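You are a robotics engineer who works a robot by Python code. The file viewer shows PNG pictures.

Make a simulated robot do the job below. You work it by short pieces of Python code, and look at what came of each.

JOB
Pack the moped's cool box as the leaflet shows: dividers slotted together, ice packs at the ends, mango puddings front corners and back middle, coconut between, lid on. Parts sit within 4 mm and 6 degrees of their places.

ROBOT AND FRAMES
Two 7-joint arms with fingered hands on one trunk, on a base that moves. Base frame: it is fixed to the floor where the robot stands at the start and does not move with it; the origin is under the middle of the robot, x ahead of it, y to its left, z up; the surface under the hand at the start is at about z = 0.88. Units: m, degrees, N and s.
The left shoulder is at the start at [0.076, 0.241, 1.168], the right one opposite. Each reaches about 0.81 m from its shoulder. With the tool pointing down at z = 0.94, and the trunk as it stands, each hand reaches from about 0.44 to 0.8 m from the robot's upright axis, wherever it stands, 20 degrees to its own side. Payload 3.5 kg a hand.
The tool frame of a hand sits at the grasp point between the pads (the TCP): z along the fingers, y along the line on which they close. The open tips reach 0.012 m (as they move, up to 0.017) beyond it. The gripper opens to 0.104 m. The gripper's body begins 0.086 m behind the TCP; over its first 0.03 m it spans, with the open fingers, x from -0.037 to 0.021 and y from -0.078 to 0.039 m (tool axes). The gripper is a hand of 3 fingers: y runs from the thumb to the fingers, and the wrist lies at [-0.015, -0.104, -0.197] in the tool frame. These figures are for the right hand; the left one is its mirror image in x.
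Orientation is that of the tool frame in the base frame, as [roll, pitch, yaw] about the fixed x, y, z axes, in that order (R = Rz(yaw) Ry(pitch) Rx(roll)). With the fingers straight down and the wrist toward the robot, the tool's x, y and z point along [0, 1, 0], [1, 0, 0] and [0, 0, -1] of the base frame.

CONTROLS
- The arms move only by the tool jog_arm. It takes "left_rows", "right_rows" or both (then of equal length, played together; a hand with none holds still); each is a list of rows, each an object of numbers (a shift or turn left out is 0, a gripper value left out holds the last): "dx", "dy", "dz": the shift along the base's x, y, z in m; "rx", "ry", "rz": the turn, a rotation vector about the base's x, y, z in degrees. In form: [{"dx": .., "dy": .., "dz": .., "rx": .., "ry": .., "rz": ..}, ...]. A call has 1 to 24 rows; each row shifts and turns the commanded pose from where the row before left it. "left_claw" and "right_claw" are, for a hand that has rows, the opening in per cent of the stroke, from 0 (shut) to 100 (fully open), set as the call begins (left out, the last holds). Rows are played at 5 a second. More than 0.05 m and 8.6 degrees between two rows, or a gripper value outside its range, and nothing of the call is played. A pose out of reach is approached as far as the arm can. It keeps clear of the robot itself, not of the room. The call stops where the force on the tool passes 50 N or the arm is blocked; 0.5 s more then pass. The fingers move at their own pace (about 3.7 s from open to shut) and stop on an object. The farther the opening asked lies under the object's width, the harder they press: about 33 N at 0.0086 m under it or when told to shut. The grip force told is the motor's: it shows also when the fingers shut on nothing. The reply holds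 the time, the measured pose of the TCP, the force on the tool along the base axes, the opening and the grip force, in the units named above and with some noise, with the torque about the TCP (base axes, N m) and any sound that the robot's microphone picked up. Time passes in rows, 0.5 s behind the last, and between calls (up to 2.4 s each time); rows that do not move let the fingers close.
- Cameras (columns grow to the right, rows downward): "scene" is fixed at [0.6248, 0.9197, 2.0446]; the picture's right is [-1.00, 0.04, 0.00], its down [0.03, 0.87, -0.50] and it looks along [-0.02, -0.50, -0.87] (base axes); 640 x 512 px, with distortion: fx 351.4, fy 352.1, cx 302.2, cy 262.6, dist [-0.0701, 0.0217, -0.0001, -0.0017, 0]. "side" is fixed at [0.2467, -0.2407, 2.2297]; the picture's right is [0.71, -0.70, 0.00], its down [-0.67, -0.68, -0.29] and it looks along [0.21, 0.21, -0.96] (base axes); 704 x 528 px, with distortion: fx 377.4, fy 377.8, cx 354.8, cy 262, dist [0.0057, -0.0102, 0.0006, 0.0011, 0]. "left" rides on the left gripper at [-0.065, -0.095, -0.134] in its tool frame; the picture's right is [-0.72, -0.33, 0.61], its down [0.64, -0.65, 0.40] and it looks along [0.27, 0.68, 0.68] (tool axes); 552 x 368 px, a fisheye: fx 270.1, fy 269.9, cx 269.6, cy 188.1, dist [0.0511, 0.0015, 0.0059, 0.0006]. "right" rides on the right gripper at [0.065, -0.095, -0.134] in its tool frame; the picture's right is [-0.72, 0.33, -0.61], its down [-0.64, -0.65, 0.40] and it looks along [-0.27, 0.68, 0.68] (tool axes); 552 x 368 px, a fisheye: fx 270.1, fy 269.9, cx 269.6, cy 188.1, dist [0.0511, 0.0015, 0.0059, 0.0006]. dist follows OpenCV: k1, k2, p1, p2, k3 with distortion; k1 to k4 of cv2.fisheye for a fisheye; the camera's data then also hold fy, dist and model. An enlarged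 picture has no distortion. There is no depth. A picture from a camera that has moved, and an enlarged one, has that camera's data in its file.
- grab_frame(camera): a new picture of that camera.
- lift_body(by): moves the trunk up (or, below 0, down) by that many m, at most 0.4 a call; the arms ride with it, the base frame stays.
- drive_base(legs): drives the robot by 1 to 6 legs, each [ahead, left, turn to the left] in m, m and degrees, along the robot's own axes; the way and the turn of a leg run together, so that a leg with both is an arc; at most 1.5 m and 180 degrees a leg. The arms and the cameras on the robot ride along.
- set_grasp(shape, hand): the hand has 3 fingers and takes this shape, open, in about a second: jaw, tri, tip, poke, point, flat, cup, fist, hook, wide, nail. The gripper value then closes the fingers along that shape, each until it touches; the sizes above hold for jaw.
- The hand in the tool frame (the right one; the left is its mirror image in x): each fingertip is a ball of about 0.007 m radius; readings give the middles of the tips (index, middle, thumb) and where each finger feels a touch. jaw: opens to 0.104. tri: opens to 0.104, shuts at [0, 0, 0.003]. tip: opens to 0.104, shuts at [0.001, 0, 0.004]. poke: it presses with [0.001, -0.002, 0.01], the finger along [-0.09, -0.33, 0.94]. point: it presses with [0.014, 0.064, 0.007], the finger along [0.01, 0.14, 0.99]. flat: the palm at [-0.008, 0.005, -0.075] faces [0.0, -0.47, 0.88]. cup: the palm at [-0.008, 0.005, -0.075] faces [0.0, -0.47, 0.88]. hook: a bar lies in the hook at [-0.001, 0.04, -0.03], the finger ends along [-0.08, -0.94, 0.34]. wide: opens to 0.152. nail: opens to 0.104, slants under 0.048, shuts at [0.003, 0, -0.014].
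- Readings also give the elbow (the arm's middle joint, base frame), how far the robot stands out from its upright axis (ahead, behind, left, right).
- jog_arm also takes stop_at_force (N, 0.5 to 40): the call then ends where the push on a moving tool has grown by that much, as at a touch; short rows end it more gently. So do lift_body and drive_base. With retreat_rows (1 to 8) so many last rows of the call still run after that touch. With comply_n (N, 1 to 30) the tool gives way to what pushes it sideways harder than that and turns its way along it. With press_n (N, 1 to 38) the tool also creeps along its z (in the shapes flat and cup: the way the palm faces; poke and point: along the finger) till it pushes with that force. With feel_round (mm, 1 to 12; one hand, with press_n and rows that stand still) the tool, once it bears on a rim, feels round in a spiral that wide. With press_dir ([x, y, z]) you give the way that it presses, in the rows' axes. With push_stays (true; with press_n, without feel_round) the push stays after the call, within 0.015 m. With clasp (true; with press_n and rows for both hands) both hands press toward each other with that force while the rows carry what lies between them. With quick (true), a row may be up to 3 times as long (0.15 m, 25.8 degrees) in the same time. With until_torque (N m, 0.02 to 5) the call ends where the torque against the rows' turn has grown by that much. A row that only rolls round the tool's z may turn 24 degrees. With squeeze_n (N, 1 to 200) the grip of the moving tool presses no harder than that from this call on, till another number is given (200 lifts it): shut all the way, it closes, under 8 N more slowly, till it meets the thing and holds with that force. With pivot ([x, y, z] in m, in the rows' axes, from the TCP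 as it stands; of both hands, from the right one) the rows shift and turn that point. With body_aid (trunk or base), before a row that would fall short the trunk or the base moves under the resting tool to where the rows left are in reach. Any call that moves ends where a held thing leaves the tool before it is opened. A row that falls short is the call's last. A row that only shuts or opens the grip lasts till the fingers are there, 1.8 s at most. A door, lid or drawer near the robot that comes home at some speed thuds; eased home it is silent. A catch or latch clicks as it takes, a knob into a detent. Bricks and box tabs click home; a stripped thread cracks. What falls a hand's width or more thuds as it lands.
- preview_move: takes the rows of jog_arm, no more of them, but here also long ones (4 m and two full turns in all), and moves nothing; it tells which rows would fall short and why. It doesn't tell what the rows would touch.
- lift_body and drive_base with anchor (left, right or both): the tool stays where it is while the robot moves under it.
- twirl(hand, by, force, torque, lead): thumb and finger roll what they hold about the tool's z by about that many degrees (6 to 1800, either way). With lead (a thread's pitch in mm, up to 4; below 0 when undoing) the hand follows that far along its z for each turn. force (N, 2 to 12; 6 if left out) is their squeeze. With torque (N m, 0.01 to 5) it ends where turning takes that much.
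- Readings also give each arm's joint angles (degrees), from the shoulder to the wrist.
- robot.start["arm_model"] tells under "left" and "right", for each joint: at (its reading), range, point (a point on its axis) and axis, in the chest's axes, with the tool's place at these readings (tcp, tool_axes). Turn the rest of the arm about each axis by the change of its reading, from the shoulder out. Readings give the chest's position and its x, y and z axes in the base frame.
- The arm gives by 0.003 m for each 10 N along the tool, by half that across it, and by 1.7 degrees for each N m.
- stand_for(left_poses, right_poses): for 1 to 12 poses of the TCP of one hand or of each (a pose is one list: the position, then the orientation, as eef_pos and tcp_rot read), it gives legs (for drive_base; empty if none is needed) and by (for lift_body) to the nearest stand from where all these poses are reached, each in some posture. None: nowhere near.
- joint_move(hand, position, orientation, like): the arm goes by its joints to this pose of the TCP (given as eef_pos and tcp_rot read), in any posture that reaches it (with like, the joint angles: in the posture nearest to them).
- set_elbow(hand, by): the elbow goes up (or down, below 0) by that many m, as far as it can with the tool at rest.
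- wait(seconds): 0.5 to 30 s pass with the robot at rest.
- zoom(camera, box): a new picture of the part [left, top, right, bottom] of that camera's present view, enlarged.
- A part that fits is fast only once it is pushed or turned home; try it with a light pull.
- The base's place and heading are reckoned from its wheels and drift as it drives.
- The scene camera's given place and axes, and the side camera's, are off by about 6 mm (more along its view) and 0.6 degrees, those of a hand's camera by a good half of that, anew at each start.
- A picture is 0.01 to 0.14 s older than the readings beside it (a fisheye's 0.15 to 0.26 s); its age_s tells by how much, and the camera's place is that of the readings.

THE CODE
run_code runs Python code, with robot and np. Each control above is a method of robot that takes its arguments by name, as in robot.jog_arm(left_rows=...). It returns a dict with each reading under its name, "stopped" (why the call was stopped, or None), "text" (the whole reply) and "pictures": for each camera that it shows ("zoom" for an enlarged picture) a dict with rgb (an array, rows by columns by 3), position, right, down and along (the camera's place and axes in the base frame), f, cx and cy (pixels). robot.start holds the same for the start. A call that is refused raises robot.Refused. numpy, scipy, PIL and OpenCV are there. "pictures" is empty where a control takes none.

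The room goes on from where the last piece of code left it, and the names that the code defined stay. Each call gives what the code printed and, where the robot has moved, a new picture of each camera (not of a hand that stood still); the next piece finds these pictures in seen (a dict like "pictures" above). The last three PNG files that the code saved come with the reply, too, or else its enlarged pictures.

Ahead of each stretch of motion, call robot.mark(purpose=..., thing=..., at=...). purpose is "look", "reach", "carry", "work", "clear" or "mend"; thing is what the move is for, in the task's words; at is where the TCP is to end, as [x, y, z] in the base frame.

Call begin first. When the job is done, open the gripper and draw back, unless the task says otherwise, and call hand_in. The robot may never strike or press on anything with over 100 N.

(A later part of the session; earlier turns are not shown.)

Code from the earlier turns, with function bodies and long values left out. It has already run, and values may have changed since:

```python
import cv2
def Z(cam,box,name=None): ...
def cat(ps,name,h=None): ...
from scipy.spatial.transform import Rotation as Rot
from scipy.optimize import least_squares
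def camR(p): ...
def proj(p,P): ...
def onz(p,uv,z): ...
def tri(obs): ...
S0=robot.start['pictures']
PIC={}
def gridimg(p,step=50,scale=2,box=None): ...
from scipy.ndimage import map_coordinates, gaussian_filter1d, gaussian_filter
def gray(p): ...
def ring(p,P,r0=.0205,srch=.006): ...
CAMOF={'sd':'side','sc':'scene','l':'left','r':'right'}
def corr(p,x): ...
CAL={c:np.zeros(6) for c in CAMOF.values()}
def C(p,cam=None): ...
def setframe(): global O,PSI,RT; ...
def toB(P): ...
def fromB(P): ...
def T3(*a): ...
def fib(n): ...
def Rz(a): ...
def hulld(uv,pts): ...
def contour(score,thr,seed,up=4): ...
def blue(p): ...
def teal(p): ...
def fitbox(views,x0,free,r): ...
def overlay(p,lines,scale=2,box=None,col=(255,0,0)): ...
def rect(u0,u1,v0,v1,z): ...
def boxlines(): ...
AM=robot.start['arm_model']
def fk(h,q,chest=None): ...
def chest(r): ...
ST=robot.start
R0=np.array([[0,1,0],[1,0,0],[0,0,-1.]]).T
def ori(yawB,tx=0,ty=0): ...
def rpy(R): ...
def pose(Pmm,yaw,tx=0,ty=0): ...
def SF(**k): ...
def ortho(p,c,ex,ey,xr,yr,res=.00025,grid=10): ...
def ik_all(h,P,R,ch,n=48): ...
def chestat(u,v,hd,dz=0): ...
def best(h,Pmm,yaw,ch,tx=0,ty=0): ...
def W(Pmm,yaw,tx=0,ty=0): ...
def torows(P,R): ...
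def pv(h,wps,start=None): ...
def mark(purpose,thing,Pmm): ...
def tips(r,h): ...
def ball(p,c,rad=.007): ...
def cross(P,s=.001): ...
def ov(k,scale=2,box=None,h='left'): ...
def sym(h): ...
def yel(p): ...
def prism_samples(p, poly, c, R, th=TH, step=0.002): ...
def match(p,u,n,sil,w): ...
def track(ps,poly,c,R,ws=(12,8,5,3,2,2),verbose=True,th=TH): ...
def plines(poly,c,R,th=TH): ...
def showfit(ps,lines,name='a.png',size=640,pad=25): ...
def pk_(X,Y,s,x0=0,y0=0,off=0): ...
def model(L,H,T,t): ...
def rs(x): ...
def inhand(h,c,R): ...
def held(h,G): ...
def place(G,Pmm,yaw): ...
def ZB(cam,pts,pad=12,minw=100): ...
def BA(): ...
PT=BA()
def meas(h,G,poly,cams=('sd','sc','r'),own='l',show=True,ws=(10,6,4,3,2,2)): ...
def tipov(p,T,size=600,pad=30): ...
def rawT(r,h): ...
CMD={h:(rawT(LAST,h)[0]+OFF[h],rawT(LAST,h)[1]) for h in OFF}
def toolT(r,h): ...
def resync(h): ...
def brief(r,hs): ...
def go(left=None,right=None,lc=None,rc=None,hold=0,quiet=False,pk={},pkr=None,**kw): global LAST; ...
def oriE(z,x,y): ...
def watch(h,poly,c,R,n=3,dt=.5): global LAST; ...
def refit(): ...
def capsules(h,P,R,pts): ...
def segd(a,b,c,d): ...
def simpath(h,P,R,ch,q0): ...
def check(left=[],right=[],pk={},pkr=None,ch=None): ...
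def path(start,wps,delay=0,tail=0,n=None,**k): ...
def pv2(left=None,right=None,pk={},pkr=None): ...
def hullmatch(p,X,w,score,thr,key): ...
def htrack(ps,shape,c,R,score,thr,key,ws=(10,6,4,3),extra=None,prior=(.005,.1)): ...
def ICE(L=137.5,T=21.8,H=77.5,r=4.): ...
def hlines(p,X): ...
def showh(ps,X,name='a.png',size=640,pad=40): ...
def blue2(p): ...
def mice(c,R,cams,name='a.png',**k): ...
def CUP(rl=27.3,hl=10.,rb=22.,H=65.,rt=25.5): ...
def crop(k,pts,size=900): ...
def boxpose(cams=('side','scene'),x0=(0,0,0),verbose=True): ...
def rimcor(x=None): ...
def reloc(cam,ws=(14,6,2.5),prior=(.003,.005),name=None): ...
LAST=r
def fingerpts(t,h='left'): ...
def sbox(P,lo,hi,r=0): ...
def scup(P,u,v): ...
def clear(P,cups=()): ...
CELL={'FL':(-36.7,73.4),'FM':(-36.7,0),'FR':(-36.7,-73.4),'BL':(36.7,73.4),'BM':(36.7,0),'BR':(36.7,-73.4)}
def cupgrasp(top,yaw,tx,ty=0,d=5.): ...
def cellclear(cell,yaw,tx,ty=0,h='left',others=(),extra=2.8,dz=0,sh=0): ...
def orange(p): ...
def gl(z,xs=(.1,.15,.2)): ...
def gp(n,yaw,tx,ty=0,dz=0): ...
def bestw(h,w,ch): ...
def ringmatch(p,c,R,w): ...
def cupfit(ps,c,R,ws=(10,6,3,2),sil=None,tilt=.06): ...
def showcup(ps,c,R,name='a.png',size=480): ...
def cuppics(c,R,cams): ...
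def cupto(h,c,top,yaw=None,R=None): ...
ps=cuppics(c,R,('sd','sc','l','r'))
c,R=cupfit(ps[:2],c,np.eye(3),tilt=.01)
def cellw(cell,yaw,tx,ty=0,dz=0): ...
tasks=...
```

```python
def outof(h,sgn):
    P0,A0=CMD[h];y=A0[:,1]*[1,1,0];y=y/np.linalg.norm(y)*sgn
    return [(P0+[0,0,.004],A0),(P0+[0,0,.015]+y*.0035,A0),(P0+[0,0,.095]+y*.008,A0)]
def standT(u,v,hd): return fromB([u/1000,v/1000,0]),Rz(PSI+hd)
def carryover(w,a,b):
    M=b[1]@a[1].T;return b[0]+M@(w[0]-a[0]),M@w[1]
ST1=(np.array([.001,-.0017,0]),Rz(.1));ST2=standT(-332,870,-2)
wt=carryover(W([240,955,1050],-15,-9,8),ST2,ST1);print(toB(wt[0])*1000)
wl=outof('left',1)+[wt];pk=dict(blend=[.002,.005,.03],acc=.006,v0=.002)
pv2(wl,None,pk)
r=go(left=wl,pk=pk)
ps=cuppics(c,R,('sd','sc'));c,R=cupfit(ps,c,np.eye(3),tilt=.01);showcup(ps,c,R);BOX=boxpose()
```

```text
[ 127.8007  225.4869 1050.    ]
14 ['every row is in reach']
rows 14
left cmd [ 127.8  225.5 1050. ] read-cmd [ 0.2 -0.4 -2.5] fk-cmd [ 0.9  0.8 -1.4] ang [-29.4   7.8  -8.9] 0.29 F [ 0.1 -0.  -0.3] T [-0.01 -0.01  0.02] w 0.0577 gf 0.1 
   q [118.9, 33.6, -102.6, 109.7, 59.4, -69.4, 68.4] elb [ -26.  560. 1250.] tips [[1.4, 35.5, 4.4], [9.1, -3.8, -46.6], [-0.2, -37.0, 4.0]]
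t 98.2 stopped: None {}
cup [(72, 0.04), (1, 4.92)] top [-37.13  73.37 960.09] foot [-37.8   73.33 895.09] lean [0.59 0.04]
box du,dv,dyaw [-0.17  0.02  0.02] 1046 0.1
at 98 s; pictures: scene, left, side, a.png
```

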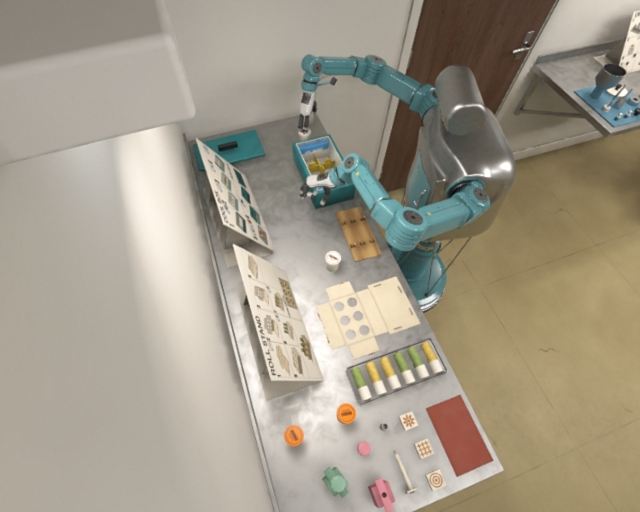

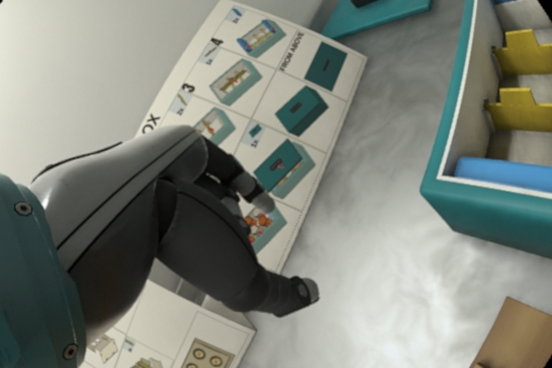

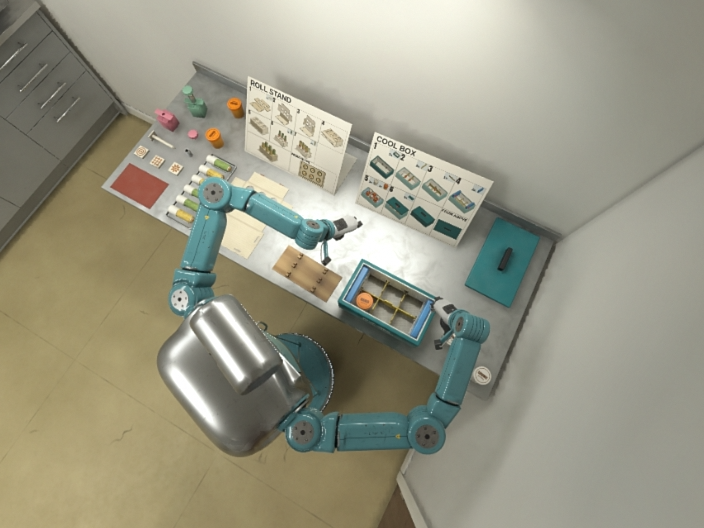

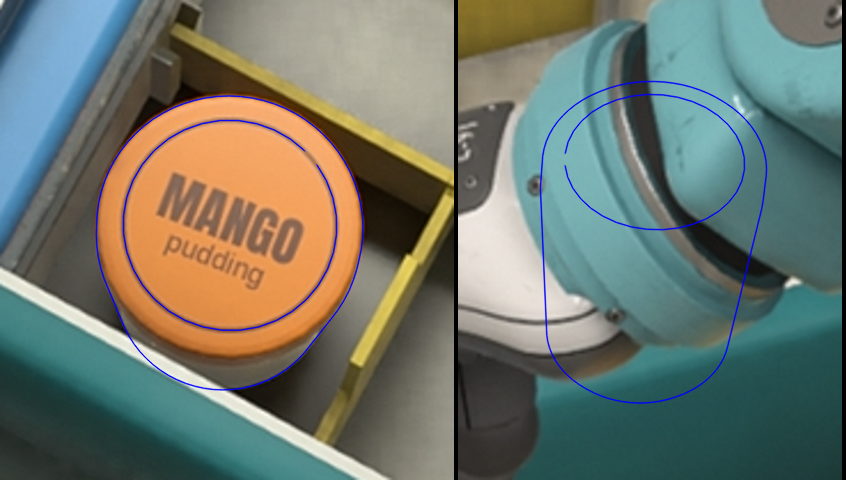

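```python
DR=[np.eye(3),np.zeros(3)]   # true = DR[0] @ reported + DR[1]
def jaxes(h,r):
    m=AM[h];R=np.eye(3);t=np.zeros(3);o=[];q=r[h+'_joint angles'];cp,cR=chest(r)
    for i in range(7):
        a=np.array(m['axis'][i]);a=a/np.linalg.norm(a);p=np.array(m['point'][i]);o.append((cR@(R@p+t)+cp,cR@R@a))
        Ri=cv2.Rodrigues(a*np.radians(q[i]-m['at'][i]))[0];t=R@(p-Ri@p)+t;R=R@Ri
    return o
def caps(name='a.png'):
    out={};ims=[]
    for h in('left','right'):
        J=jaxes(h,LAST)
        for j in(1,3):
            p0,a=J[j];a=a*np.sign(a[2]);P=p0+a*.055;ob=[];col=[]
            for cam in('side','scene'):
                p=C(ZB(cam,P[None]));u=proj(p,P)[0];g=gaussian_filter(gray(p),.7);px=p['f']/np.linalg.norm(P-p['position'])*.001
                sat=gaussian_filter(np.abs(teal(p)),6*px);resp=(gaussian_filter(g,8*px)-gaussian_filter(g,4*px))/(gaussian_filter(g,8*px)+10)*(sat<.12)
                yy,xx=np.mgrid[:g.shape[0],:g.shape[1]];resp[np.hypot(xx-u[0],yy-u[1])>32*px]=0;y,x=np.unravel_index(resp.argmax(),g.shape)
                for _ in range(2):
                    rr=np.hypot(xx-x,yy-y);bg=np.median(g[(rr>10*px)&(rr<14*px)]);lo=g[rr<3*px].mean();wv=np.clip((bg-g)/(bg-lo)-.3,0,.4)*(rr<11*px);x,y=(wv*xx).sum()/wv.sum(),(wv*yy).sum()/wv.sum()
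                ob.append((p,(x,y)));I=p['rgb'].copy();cv2.circle(I,(int(round(x)),int(round(y))),1,(255,0,0),-1);I=np.pad(I,((100,100),(100,100),(0,0)));col.append(I[int(u[1]):int(u[1])+200,int(u[0]):int(u[0])+200])
            X=tri(ob);e=max(np.linalg.norm(proj(p,X)[0]-uv) for p,uv in ob);out[h,j]=(X,P,e,ob);ims.append(np.vstack(col));print(h,j,((X-P)@RT*1000).round(1),round(e,1))
    cat(ims,name);return out
CAP0=caps()
```

```text
left 1 [ 1.3 -1.6 -5.3] 0.5
left 3 [  3.4   0.  -11.4] 0.4
right 1 [ 5.6 -7.  -9.6] 24.7
right 3 [  2.4  -2.5 -11.6] 0.6
at 98 s; pictures: a.png
```

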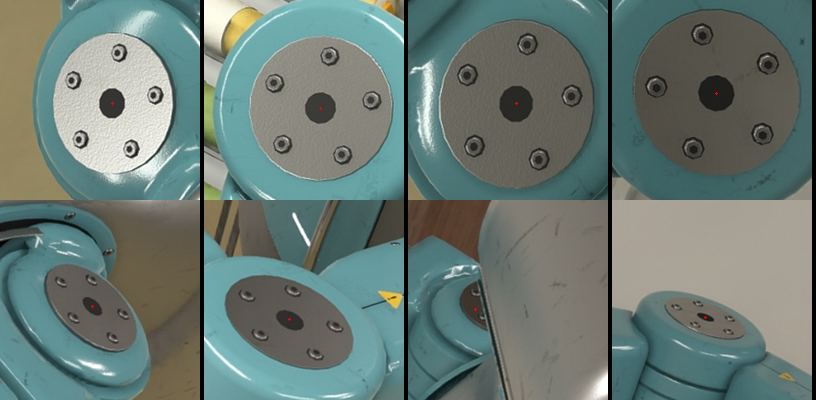

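```python
def basepose():
    x,y,hd=LAST['robot x, y, heading'];return DR[0]@np.array([x,y,0])+DR[1],DR[0]@Rz(hd)
def legto(T,n=1):
    P,R=basepose();d=R.T@(T[0]-P);th=Rot.from_matrix(R.T@T[1]).as_rotvec()[2]
    s,c_=(np.sin(th)/th,(1-np.cos(th))/th) if abs(th)>1e-6 else (1,0)
    a=np.linalg.solve([[s,-c_],[c_,s]],d[:2]);return [[float(a[0]/n),float(a[1]/n),float(np.degrees(th)/n)]]*n
legs=legto(ST2,2);print(legs)
mark('reach','mango pudding',[427,929,937])
r=robot.drive_base(legs=legs);LAST=r
print(r['stopped'],r['time_s'],r['robot x, y, heading'],toB(basepose()[0]))
CAP1=caps()
```

```text
[[0.010725936077495554, 0.29957064465318844, 7.094148665052468], [0.010725936077495554, 0.29957064465318844, 7.094148665052468]]
None 102.2 [-0.052, 0.5955, 14.1] [-0.331   0.8714  0.    ]
left 1 [ 1.6  3.1 -4.6] 0.7
left 3 [ 1.6  3.1 -8.7] 5.1
right 1 [ 3.2  2.1 -4.9] 0.5
right 3 [14.3 -1.5 -7.8] 22.1
at 102 s; pictures: scene, right, left, side, a.png
```

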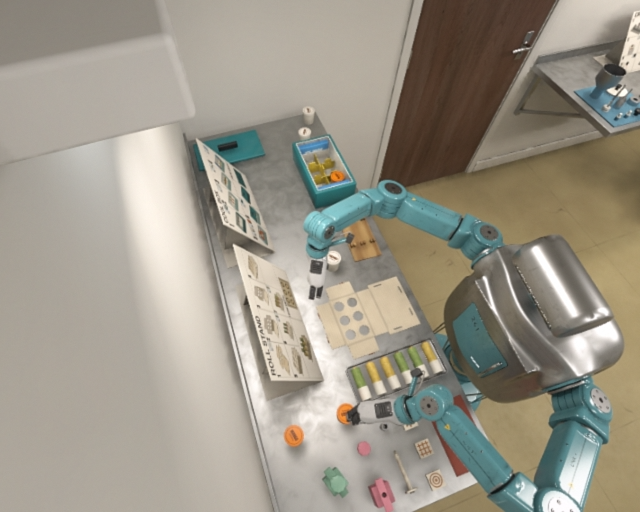

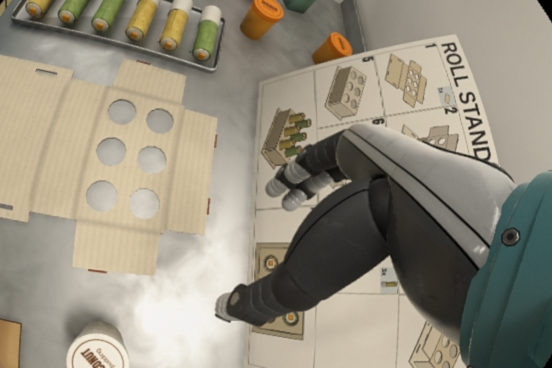

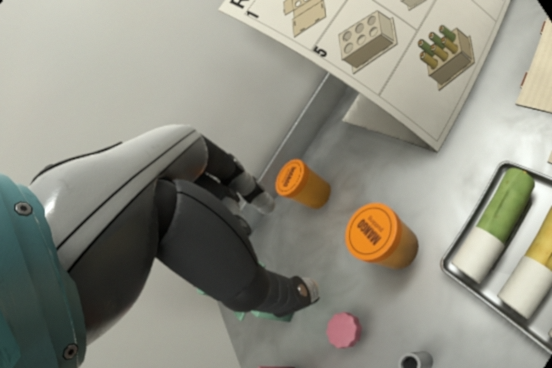

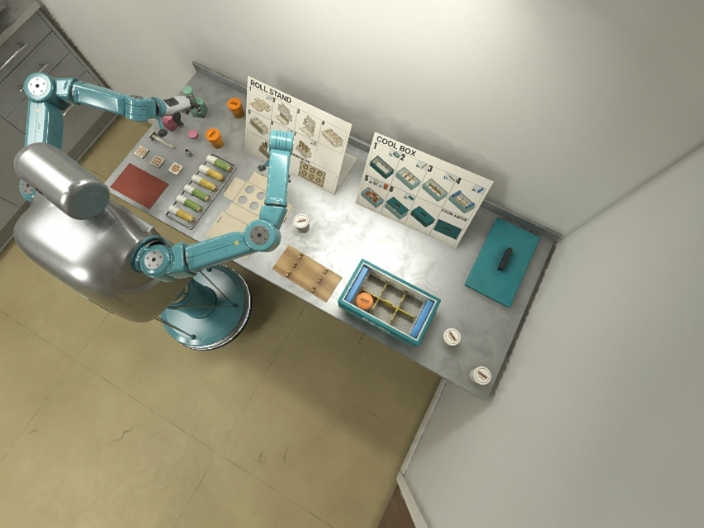

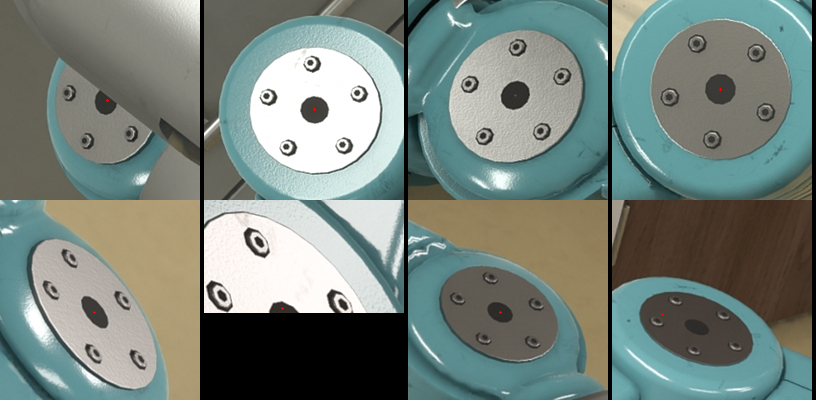

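```python
def capxy(CAP):
    o={}
    for k,(X,P,e,ob) in CAP.items(): o[k]=(onz(ob[0][0],[ob[0][1]],P[2]-(.0053 if k[1]==1 else .0115))[0],P)
    return o
c0_=capxy(CAP0);CAPOFF={k:a-b for k,(a,b) in c0_.items()};print({k:(v@RT*1000).round(1).tolist() for k,v in CAPOFF.items()})
def fitdrift(CAP,use=None):
    c1_=capxy(CAP);ks=use or list(c1_);A=np.array([c1_[k][1]+CAPOFF[k] for k in ks]);B=np.array([CAP[k][0] if CAP[k][2]<1 else c1_[k][0] for k in ks]);m=A.mean(0)*[1,1,0]
    o=least_squares(lambda x:(((A-m)@Rz(x[2]).T+m+np.r_[x[:2],0]/1000-B)[:,:2]*1000).ravel(),np.zeros(3));print('drift',(np.r_[o.x[:2],0]@RT).round(1),o.x[2].round(2),o.fun.round(1))
    DR[0]=Rz(o.x[2]);DR[1]=m-DR[0]@m+np.r_[o.x[:2],0]/1000
fitdrift(CAP1)
def rawT(r,h): return DR[0]@np.array(r[h+'_eef_pos'])+DR[1],DR[0]@Rot.from_euler('xyz',r[h+'_tcp_rot'],degrees=True).as_matrix()
def chest0(r): return np.array(r['chest position']),np.array(r['chest axes']).T
def chest(r):
    a,b=chest0(r);return (a,b) if r is ST else (DR[0]@a+DR[1],DR[0]@b)
def jaxes(h,r):
    m=AM[h];R=np.eye(3);t=np.zeros(3);o=[];q=r[h+'_joint angles'];cp,cR=chest0(r)
    for i in range(7):
        a=np.array(m['axis'][i]);a=a/np.linalg.norm(a);p=np.array(m['point'][i]);o.append((cR@(R@p+t)+cp,cR@R@a))
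        Ri=cv2.Rodrigues(a*np.radians(q[i]-m['at'][i]))[0];t=R@(p-Ri@p)+t;R=R@Ri
    return o
def C(p,cam=None):
    if isinstance(p,str): return corr(PIC[p],CAL[CAMOF[p.split('_')[0]]])
    cam=cam or p['cam'];q=corr(p,CAL[cam])
    if cam in('left','right'):
        q['position']=DR[0]@q['position']+DR[1]
        for k in('right','down','along'): q[k]=DR[0]@q[k]
    return q
def torows(P,R):
    d=np.diff(P,axis=0)@DR[0];r=(R[1:]*R[:-1].inv()).as_rotvec(degrees=True)@DR[0]
    return [dict(zip(('dx','dy','dz','rx','ry','rz'),map(float,np.r_[a,b]))) for a,b in zip(d,r)]
def mark(purpose,thing,Pmm): robot.mark(purpose=purpose,thing=thing,at=[float(a) for a in (fromB(np.array(Pmm,float)/1000)-DR[1])@DR[0]])
for h in CMD: resync(h)
brief(LAST,['left','right'])
for n in('m2','m3'):
    ps=cuppics(PT[n],np.eye(3),('sd','sc','l'));c,R=cupfit(ps[:2],PT[n],np.eye(3),tilt=.002);print(toB(ring(ps[2],PT[n],.0226,.005)[0])*1000)
wl=[gp('m3',-15,-9,8,55),gp('m3',-15,-9,8,25)];pk=dict(blend=.025,acc=.011)
check(wl,[],pk);pv2(wl+[gp('m3',-15,-9,8)],None,pk)
```

```text
{('left', 1): [1.2, -1.5, -5.3], ('left', 3): [3.3, 0.2, -11.5], ('right', 1): [-0.6, -2.4, -5.3], ('right', 3): [2.2, -2.4, -11.5]}
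drift [2.2 6.2 0. ] 0.51 [-0.8  0.4  0.3 -0.5  0.   0.6  0.4 -0.5]
left cmd [ 242.8  959.8 1047.7] read-cmd [0. 0. 0.] fk-cmd [ 0.8 -1.1  0.3] ang [-15.1   7.8  -8.8] 0.0 F [-0.6  0.4 -0.2] T [0.02 0.03 0.02] w 0.0577 gf 0.0 
   q [118.9, 33.5, -102.6, 109.6, 59.4, -69.5, 68.4] elb [  14. 1238. 1250.] tips [[1.4, 35.5, 4.4], [9.1, -3.8, -46.6], [-0.2, -37.0, 4.0]]
right cmd [ 217.1  543.2 1050.8] read-cmd [0. 0. 0.] fk-cmd [-0.6 -0.4 -0.5] ang [59.3  0.1 14.9] 0.0 F [ 0.  -0.6 -0.1] T [ 0.03 -0.01  0.03] w 0.0806 gf 0.1 
   q [103.2, 49.6, -76.8, 75.1, 101.1, -88.4, -34.0] elb [ -59.  407. 1191.] tips [[5.9, 46.6, 3.0], [-10.8, 46.8, 3.9], [-0.2, -48.1, 2.4]]
t 102.2 stopped: None {}
cup [(72, 0.14), (46, 0.12)] top [264.67 922.98 944.64] foot [264.65 922.9  879.64] lean [0.02 0.06]
[267.327  926.7517 944.649 ]
cup [(72, 0.04), (72, 0.11)] top [427.8  930.19 944.73] foot [427.76 930.16 879.73] lean [0.04 0.03]
[430.7766 934.248  944.7885]
0 gap 304 (8, 5) wall 790 margins 35 27 elbows [  14. 1247. 1250.] [ -53.  414. 1191.]
1 gap 299 (8, 5) wall 790 margins 37 27 elbows [  17. 1244. 1246.] [ -53.  414. 1191.]
2 gap 291 (8, 5) wall 790 margins 41 27 elbows [  22. 1236. 1240.] [ -53.  414. 1191.]
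3 gap 279 (8, 5) wall 790 margins 47 27 elbows [  30. 1224. 1230.] [ -53.  414. 1191.]
4 gap 267 (8, 5) wall 790 margins 48 27 elbows [  40. 1204. 1216.] [ -53.  414. 1191.]
5 gap 255 (8, 5) wall 790 margins 42 27 elbows [  50. 1176. 1199.] [ -53.  414. 1191.]
6 gap 249 (8, 5) wall 790 margins 36 27 elbows [  56. 1143. 1185.] [ -53.  414. 1191.]
7 gap 247 (8, 5) wall 790 margins 30 27 elbows [  58. 1113. 1172.] [ -53.  414. 1191.]
8 gap 248 (8, 6) wall 790 margins 29 27 elbows [  58. 1103. 1161.] [ -53.  414. 1191.]
9 gap 248 (8, 6) wall 790 margins 29 27 elbows [  58. 1103. 1157.] [ -53.  414. 1191.]
9 ['every row is in reach']
at 102 s; pictures: scene, side, 563_zoom.png, 565_zoom.png, 567_zoom.png
```

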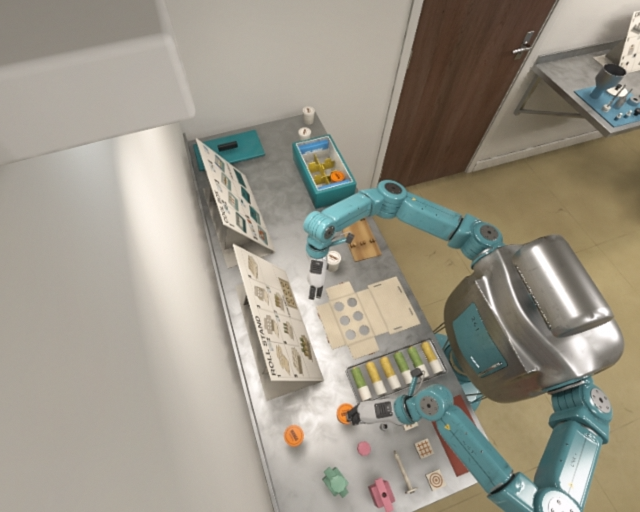

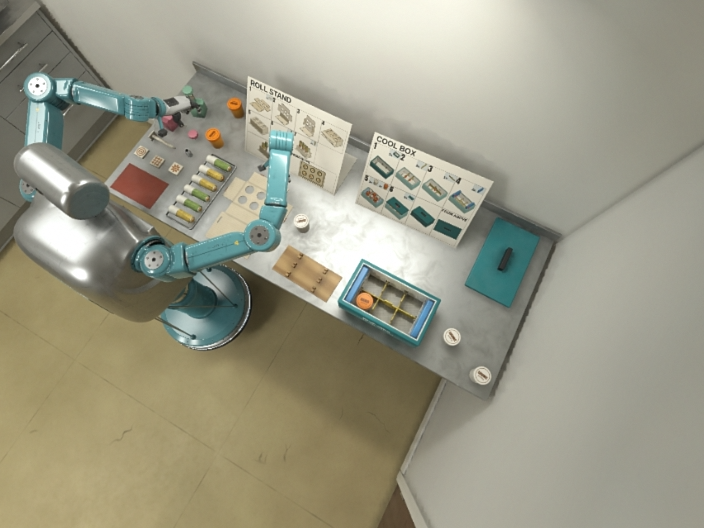

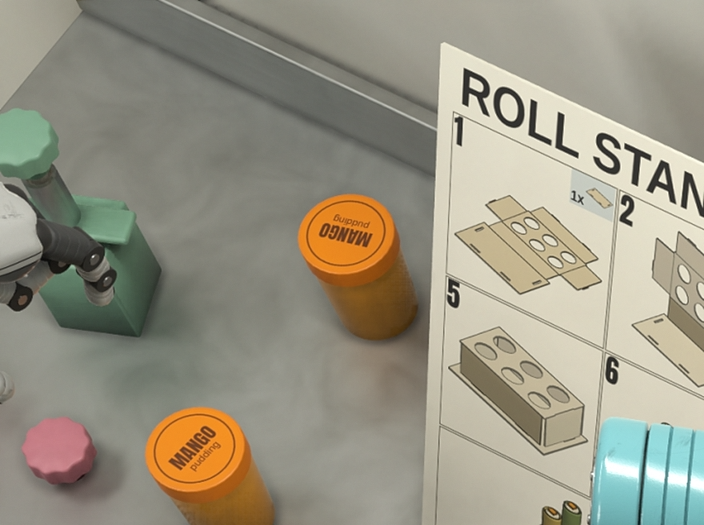

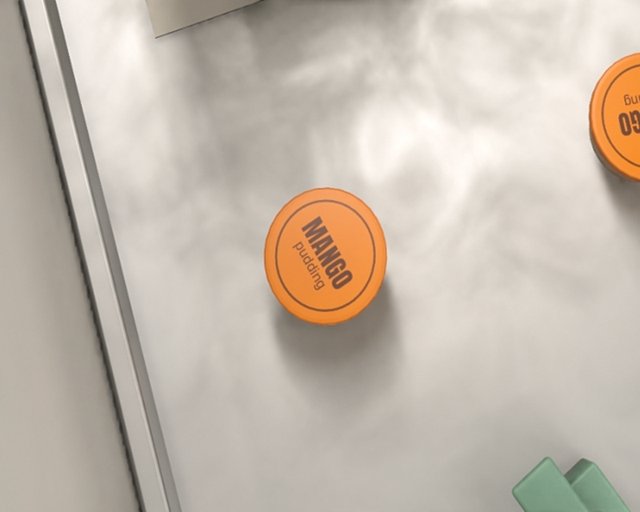

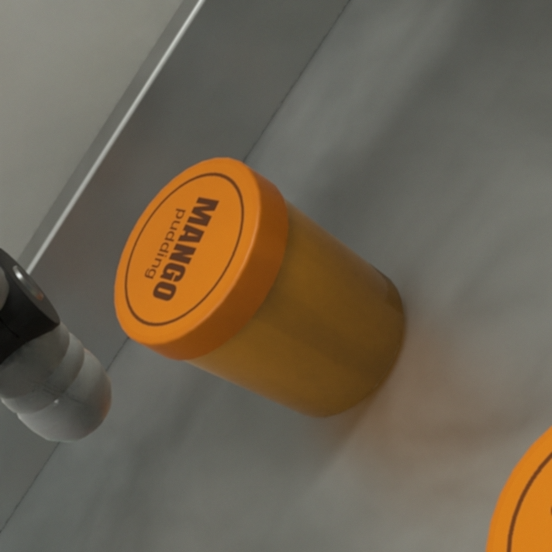

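```python
mark('reach','mango pudding',toB(gp('m3',-15,-9,8)[0])*1000)
LAST=robot.set_grasp(shape='tip',hand='right')
wr=[W([200,690,1030],42,15)]
r=go(left=wl,right=wr,lc=76,rc=76,pk=pk)
HCAL={'left':np.r_[np.array([-1.8,1.93,-.37])/1000,np.radians([.10,-.335,.117])],'right':np.r_[np.array([1.06,1.87,-.29])/1000,np.radians([-.065,-.02,-.196])]}
MR=camR(S0['right'])@R0;ML=camR(S0['left'])@R0
MOUNT={'left':(np.array([-.065,-.095,-.134]),ML),'right':(np.array([.065,-.095,-.134]),MR)}
def HC(p):
    h=p['cam'];P,A=CMD[h];q=dict(p);q['position']=P+A@MOUNT[h][0];q['right'],q['down'],q['along']=MOUNT[h][1]@A.T
    return corr(q,HCAL[h])
def precheck(h,n,cams=('sd','sc')):
    T=tips(LAST,h)[[0,2]];pts=np.vstack([CUP()[::9]+PT[n],T]);ps=[C(ZB(CAMOF[k],pts,pad=25)) for k in cams]+[HC(ZB(h,pts,pad=25))]
    e=ring(ps[-1],PT[n],.0226,.007);d=(e[0]-PT[n]);print('cup seen from hand minus map (B)',(d@RT*1000).round(1),round(e[1]*1000,2),round(e[2],2))
    cat([tipov(p,T,pad=50,size=640) for p in ps],'a.png');return d
d=precheck('left','m3')
```

```text
rows 9
left cmd [427.2 929.9 962.9] read-cmd [ 0.3 -0.8  0.9] fk-cmd [-0.2 -0.5  0.5] ang [-15.2   8.2  -8.9] 0.28 F [-0.3  1.4 -0.1] T [ 0.03 -0.02 -0.01] w 0.0788 gf 0.1 
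   q [100.3, 5.6, -100.8, 42.4, 67.6, -46.1, 33.8] elb [  58. 1092. 1167.] tips [[0.9, 45.6, 4.0], [9.1, -3.8, -46.6], [0.2, -48.6, 2.9]]
right cmd [ 200.  690. 1030.] read-cmd [-0.8 -0.2  0.2] fk-cmd [-0.9  2.2  1. ] ang [42.1 -0.2 15.1] 0.25 F [0.5 0.2 1.1] T [-0.03 -0.01 -0.02] w 0.0802 gf 0.1 
   q [103.3, 39.9, -80.8, 93.3, 90.0, -80.1, 9.8] elb [ -28.  445. 1190.] tips [[-0.2, 47.5, 3.9], [-9.3, -3.7, -47.1], [-0.2, -48.3, 3.0]]
t 105.6 stopped: None {}
cup seen from hand minus map (B) [-1.   5.1  0. ] 22.64 0.37
at 106 s; pictures: scene, right, left, side, a.png
```

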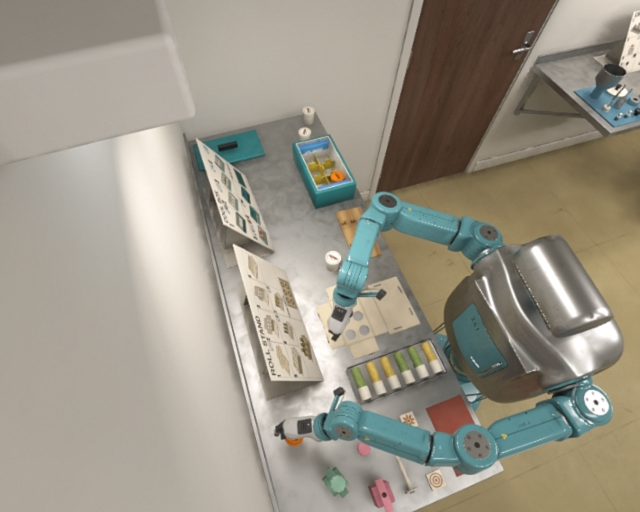

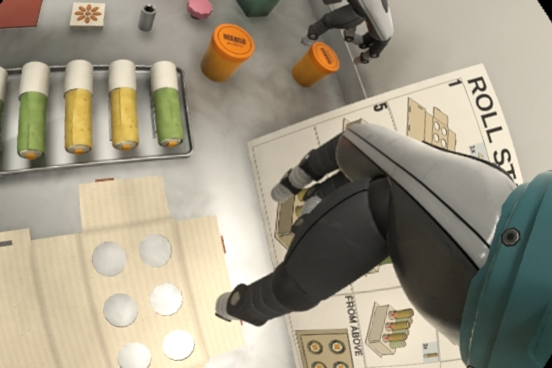

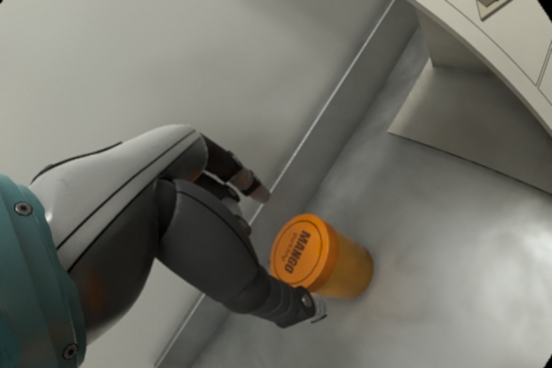

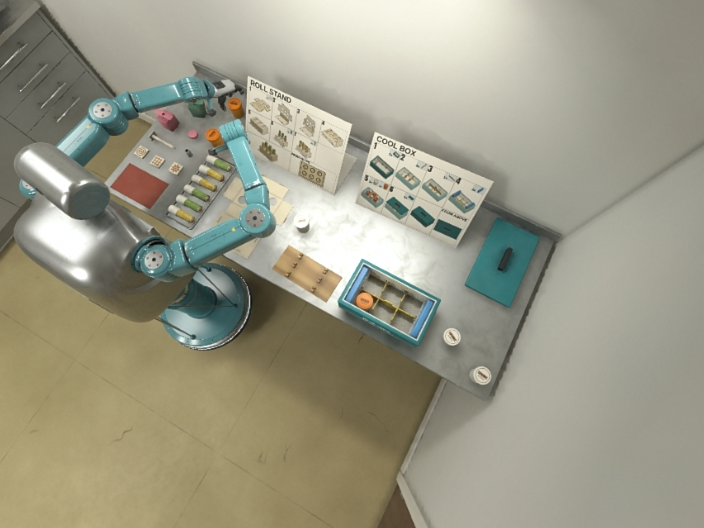

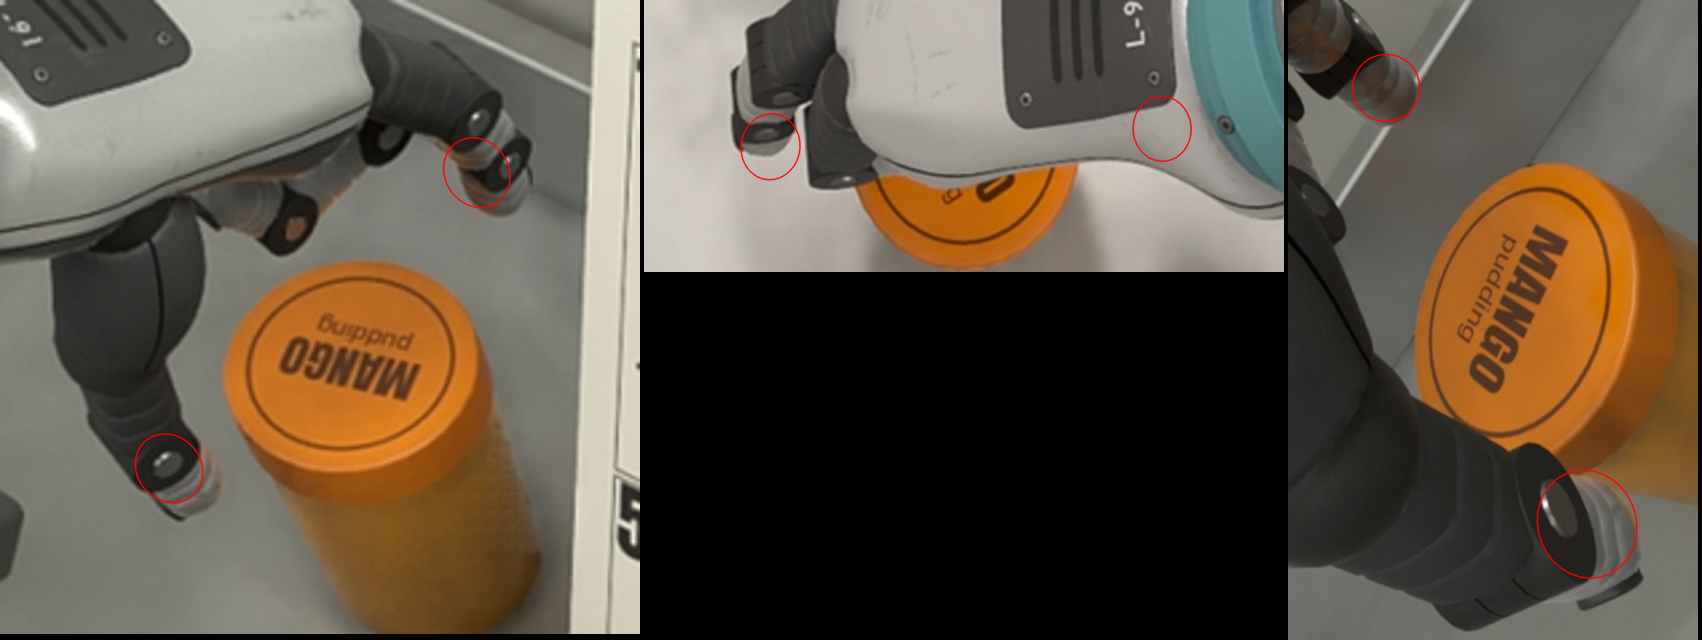

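```python
def shiftall(d):
    DR[1]=DR[1]-d
    for h in CMD: CMD[h]=(CMD[h][0]-d,CMD[h][1])
shiftall(d*.95)
r=go(left=[gp('m3',-15,-9,8,12),gp('m3',-15,-9,8,-.5)],pk=dict(acc=.008,blend=.006),quiet=True)
r=go(left=[],lc=0,hold=2,squeeze_n=11)
def cupheld(h,c,R,cams=('sd','sc'),name='a.png',tilt=.03,ws=(10,6,3,2)):
    X=CUP()@R.T+c;ps=cuppics(c,R,cams)+[HC(ZB(h,X[::9],pad=25,minw=60))]
    ch,Rh=cupfit(ps[-1:],c,R,ws=ws);cf,Rf=cupfit(ps[:-1],c,Rh,tilt=tilt,ws=ws) if cams else (ch,Rh)
    P,A=CMD[h];print('in hand',(A.T@(ch-P)*1000).round(2),np.degrees(A.T@Rh[:,2]).round(1)[:2])
    if name: showcup(ps,cf,Rf,name,size=640 if len(ps)<4 else 480)
    return (cf,Rf),(ch,Rh)
F3,H3=cupheld('left',PT['m3'],np.eye(3))
```

```text
rows 2
left cmd [427.2 929.9 937.4] read-cmd [ 0.5 -0.  -0.2] fk-cmd [-0.1 -0.3  0.4] ang [-15.2   8.2  -8.9] 0.28 F [-0.1 -0.3  0.1] T [-0.02  0.03 -0.02] w 0.0495 gf 11.3 
   q [97.8, 6.2, -101.3, 42.7, 65.3, -44.0, 35.3] elb [  58. 1098. 1154.] tips [[0.0, 32.0, 3.4], [7.7, -3.9, -53.9], [-0.2, -32.9, 3.2]]
t 108.9 stopped: None {'left_touch': [[-0.0003, 0.0269, 0.0027], None, [0.0001, -0.0277, 0.0029]]}
cup [(49, 0.07)] top [425.27 931.03 946.41] foot [425.77 930.69 881.41] lean [-0.44  0.29]
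cup [(62, 0.03), (20, 0.02)] top [425.56 930.78 945.07] foot [426.1  930.37 880.08] lean [-0.48  0.36]
in hand [ 1.83 -0.74 -9.04] [8.1 8.4]
at 109 s; pictures: scene, left, side, a.png
```

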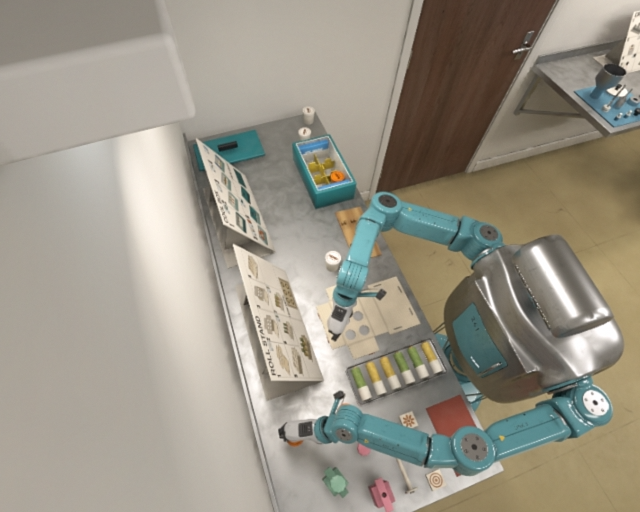

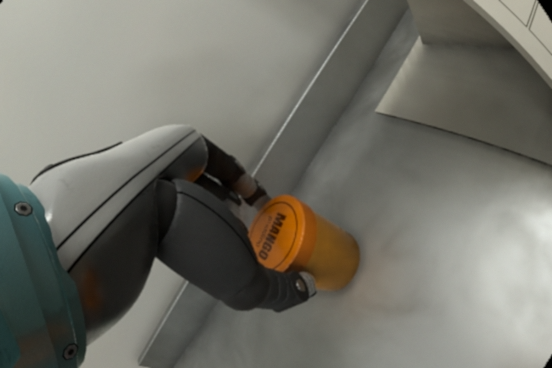

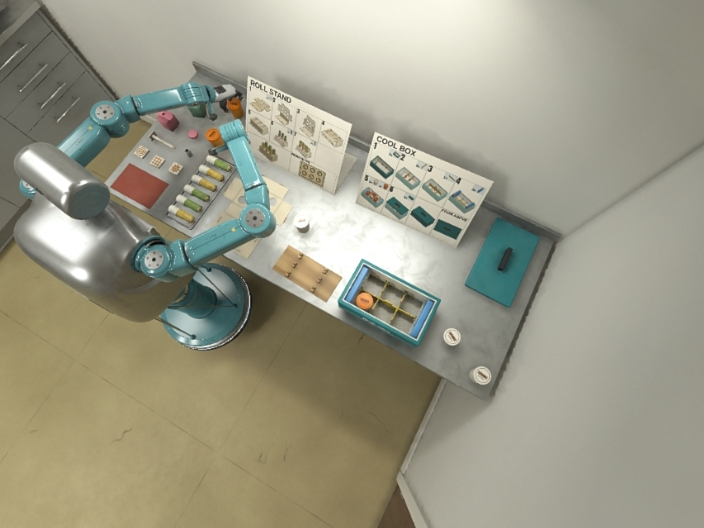

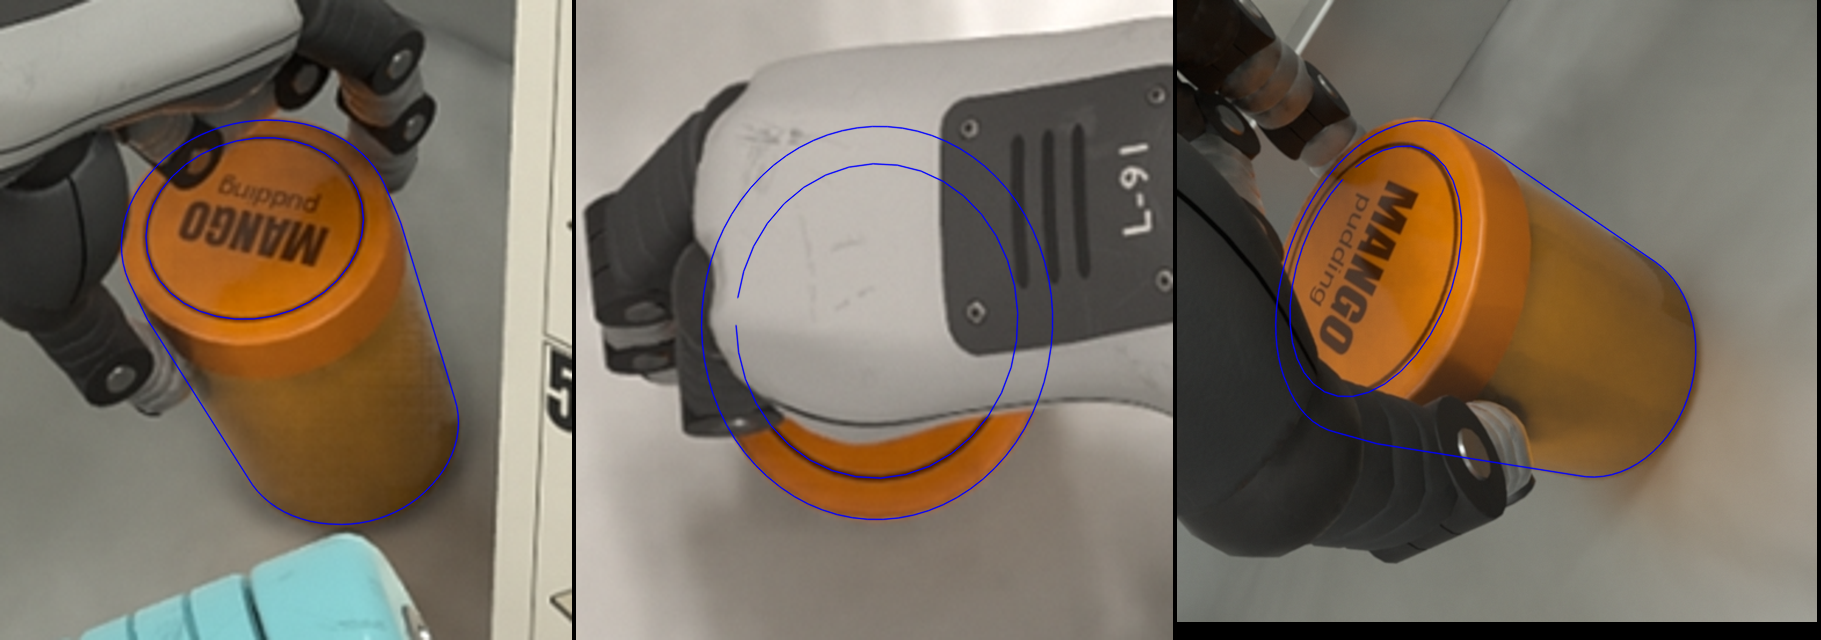

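```python
G3=inhand('left',*F3)
print(toB(onz(corr(S0['side'],CAL['side']),[(120,115),(0,262)],0.0)))
P0,A0=CMD['left']
wl=[(P0+[0,0,.15],A0),W([150,1110,1080],-35,-9,8)];pkl=dict(blend=.06,acc=.009,v0=.002,tail=3)
wr=[gp('m2',35,15,0,70),gp('m2',35,15,0,38)];pkr=dict(blend=.025,acc=.011,delay=8)
check(wl,wr,pkl,pkr);pv2(wl,wr,pkl,pkr)
```

```text
[[ 0.4758  2.2793  0.    ]
 [-0.7366  2.2458  0.    ]]
0 gap 119 (8, 6) wall 822 margins 28 36 elbows [  58. 1099. 1153.] [ -21.  446. 1195.]
1 gap 119 (8, 6) wall 822 margins 29 36 elbows [  58. 1100. 1156.] [ -21.  446. 1195.]
2 gap 120 (8, 6) wall 822 margins 29 36 elbows [  59. 1102. 1165.] [ -21.  446. 1195.]
3 gap 117 (8, 5) wall 822 margins 29 36 elbows [  59. 1103. 1178.] [ -21.  446. 1195.]
4 gap 118 (8, 5) wall 822 margins 29 36 elbows [  57. 1102. 1196.] [ -21.  446. 1195.]
5 gap 128 (8, 5) wall 822 margins 29 36 elbows [  55. 1104. 1218.] [ -21.  446. 1195.]
6 gap 153 (8, 5) wall 822 margins 37 36 elbows [  47. 1145. 1244.] [ -21.  446. 1195.]
7 gap 181 (8, 5) wall 822 margins 42 36 elbows [  31. 1199. 1258.] [ -21.  446. 1195.]
8 gap 214 (8, 5) wall 822 margins 40 36 elbows [  10. 1242. 1266.] [ -21.  446. 1195.]
9 gap 238 (6, 5) wall 828 margins 38 37 elbows [ -15. 1280. 1270.] [ -16.  452. 1196.]
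10 gap 233 (6, 5) wall 841 margins 35 37 elbows [ -45. 1313. 1270.] [  -8.  465. 1197.]
11 gap 226 (6, 5) wall 863 margins 28 38 elbows [ -77. 1341. 1267.] [   5.  487. 1199.]
12 gap 211 (6, 5) wall 894 margins 22 39 elbows [-105. 1362. 1261.] [  19.  518. 1200.]
13 gap 194 (6, 5) wall 933 margins 18 39 elbows [-128. 1375. 1255.] [  32.  557. 1199.]
14 gap 165 (5, 8) wall 976 margins 16 32 elbows [-144. 1383. 1250.] [  39.  600. 1196.]
15 gap 130 (6, 8) wall 1020 margins 15 23 elbows [-152. 1387. 1247.] [  41.  644. 1192.]
16 gap 103 (6, 8) wall 1025 margins 15 17 elbows [-152. 1387. 1247.] [  37.  678. 1185.]
17 gap 95 (6, 8) wall 1025 margins 15 16 elbows [-152. 1387. 1247.] [  37.  685. 1174.]
18 gap 95 (6, 8) wall 1025 margins 15 16 elbows [-152. 1387. 1247.] [  37.  684. 1169.]
18 ['every row is in reach']
at 109 s; pictures: scene, side
```

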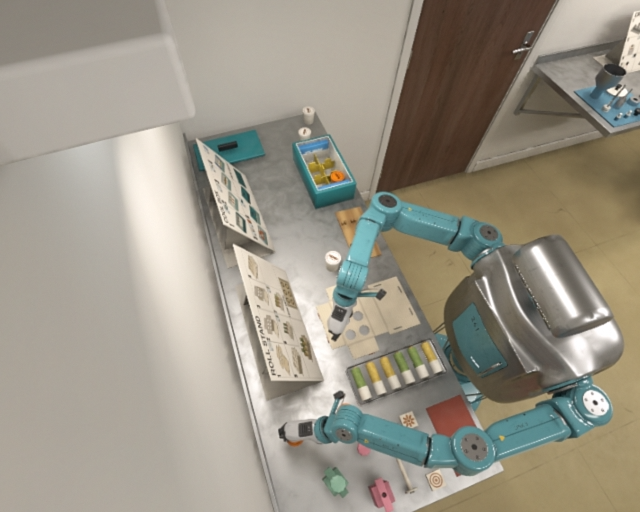

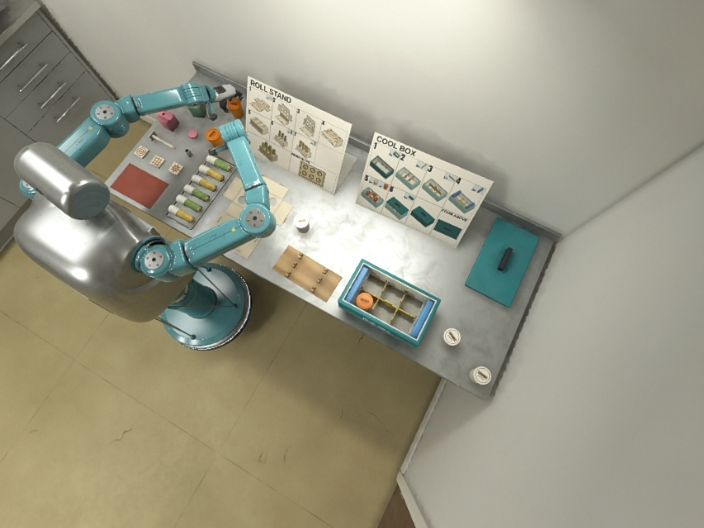

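```python
mark('carry','mango pudding',[150,1110,1080])
r=go(left=wl,right=wr,pk=pkl,pkr=pkr)
d=precheck('right','m2')
_=cupheld('left',*held('left',G3),cams=(),name=None)
```

```text
rows 18
left cmd [ 150. 1110. 1080.] read-cmd [ 0.4 -1.1  0.9] fk-cmd [-0.1  0.2  0.8] ang [-35.2   8.3  -9. ] 0.35 F [ 0.1 -0.9 -1.5] T [-0.01 -0.01  0.  ] w 0.0492 gf 10.7 
   q [122.4, 76.3, -95.2, 129.6, 81.3, -59.5, 22.4] elb [-143. 1393. 1207.] tips [[0.0, 32.0, 3.4], [9.4, -2.5, -58.5], [1.1, -32.9, 2.9]]
right cmd [265.3 923.3 971.5] read-cmd [ 0.6 -0.1  1.1] fk-cmd [-0.4  0.3  0.1] ang [35.1  0.  15. ] 0.12 F [0.  0.1 0.5] T [ 0.01 -0.02 -0.02] w 0.0802 gf 0.0 
   q [99.6, -7.1, -85.3, 46.7, 80.8, -72.7, 17.3] elb [  33.  680. 1171.] tips [[-0.2, 47.5, 3.9], [-9.3, -3.7, -47.1], [-0.2, -48.3, 3.0]]
t 113.0 stopped: None {'left_touch': [[0.0, 0.0265, 0.0033], None, [0.0007, -0.0278, 0.0025]]}
cup seen from hand minus map (B) [ 2.6 -5.1  0. ] 22.9 0.39
cup [(49, 0.02)] top [ 148.51 1111.88 1088.88] foot [ 149.46 1111.85 1023.88] lean [-0.84  0.02]
in hand [ 1.92 -0.91 -8.95] [7.5 8.2]
at 113 s; pictures: scene, right, left, side, a.png
```

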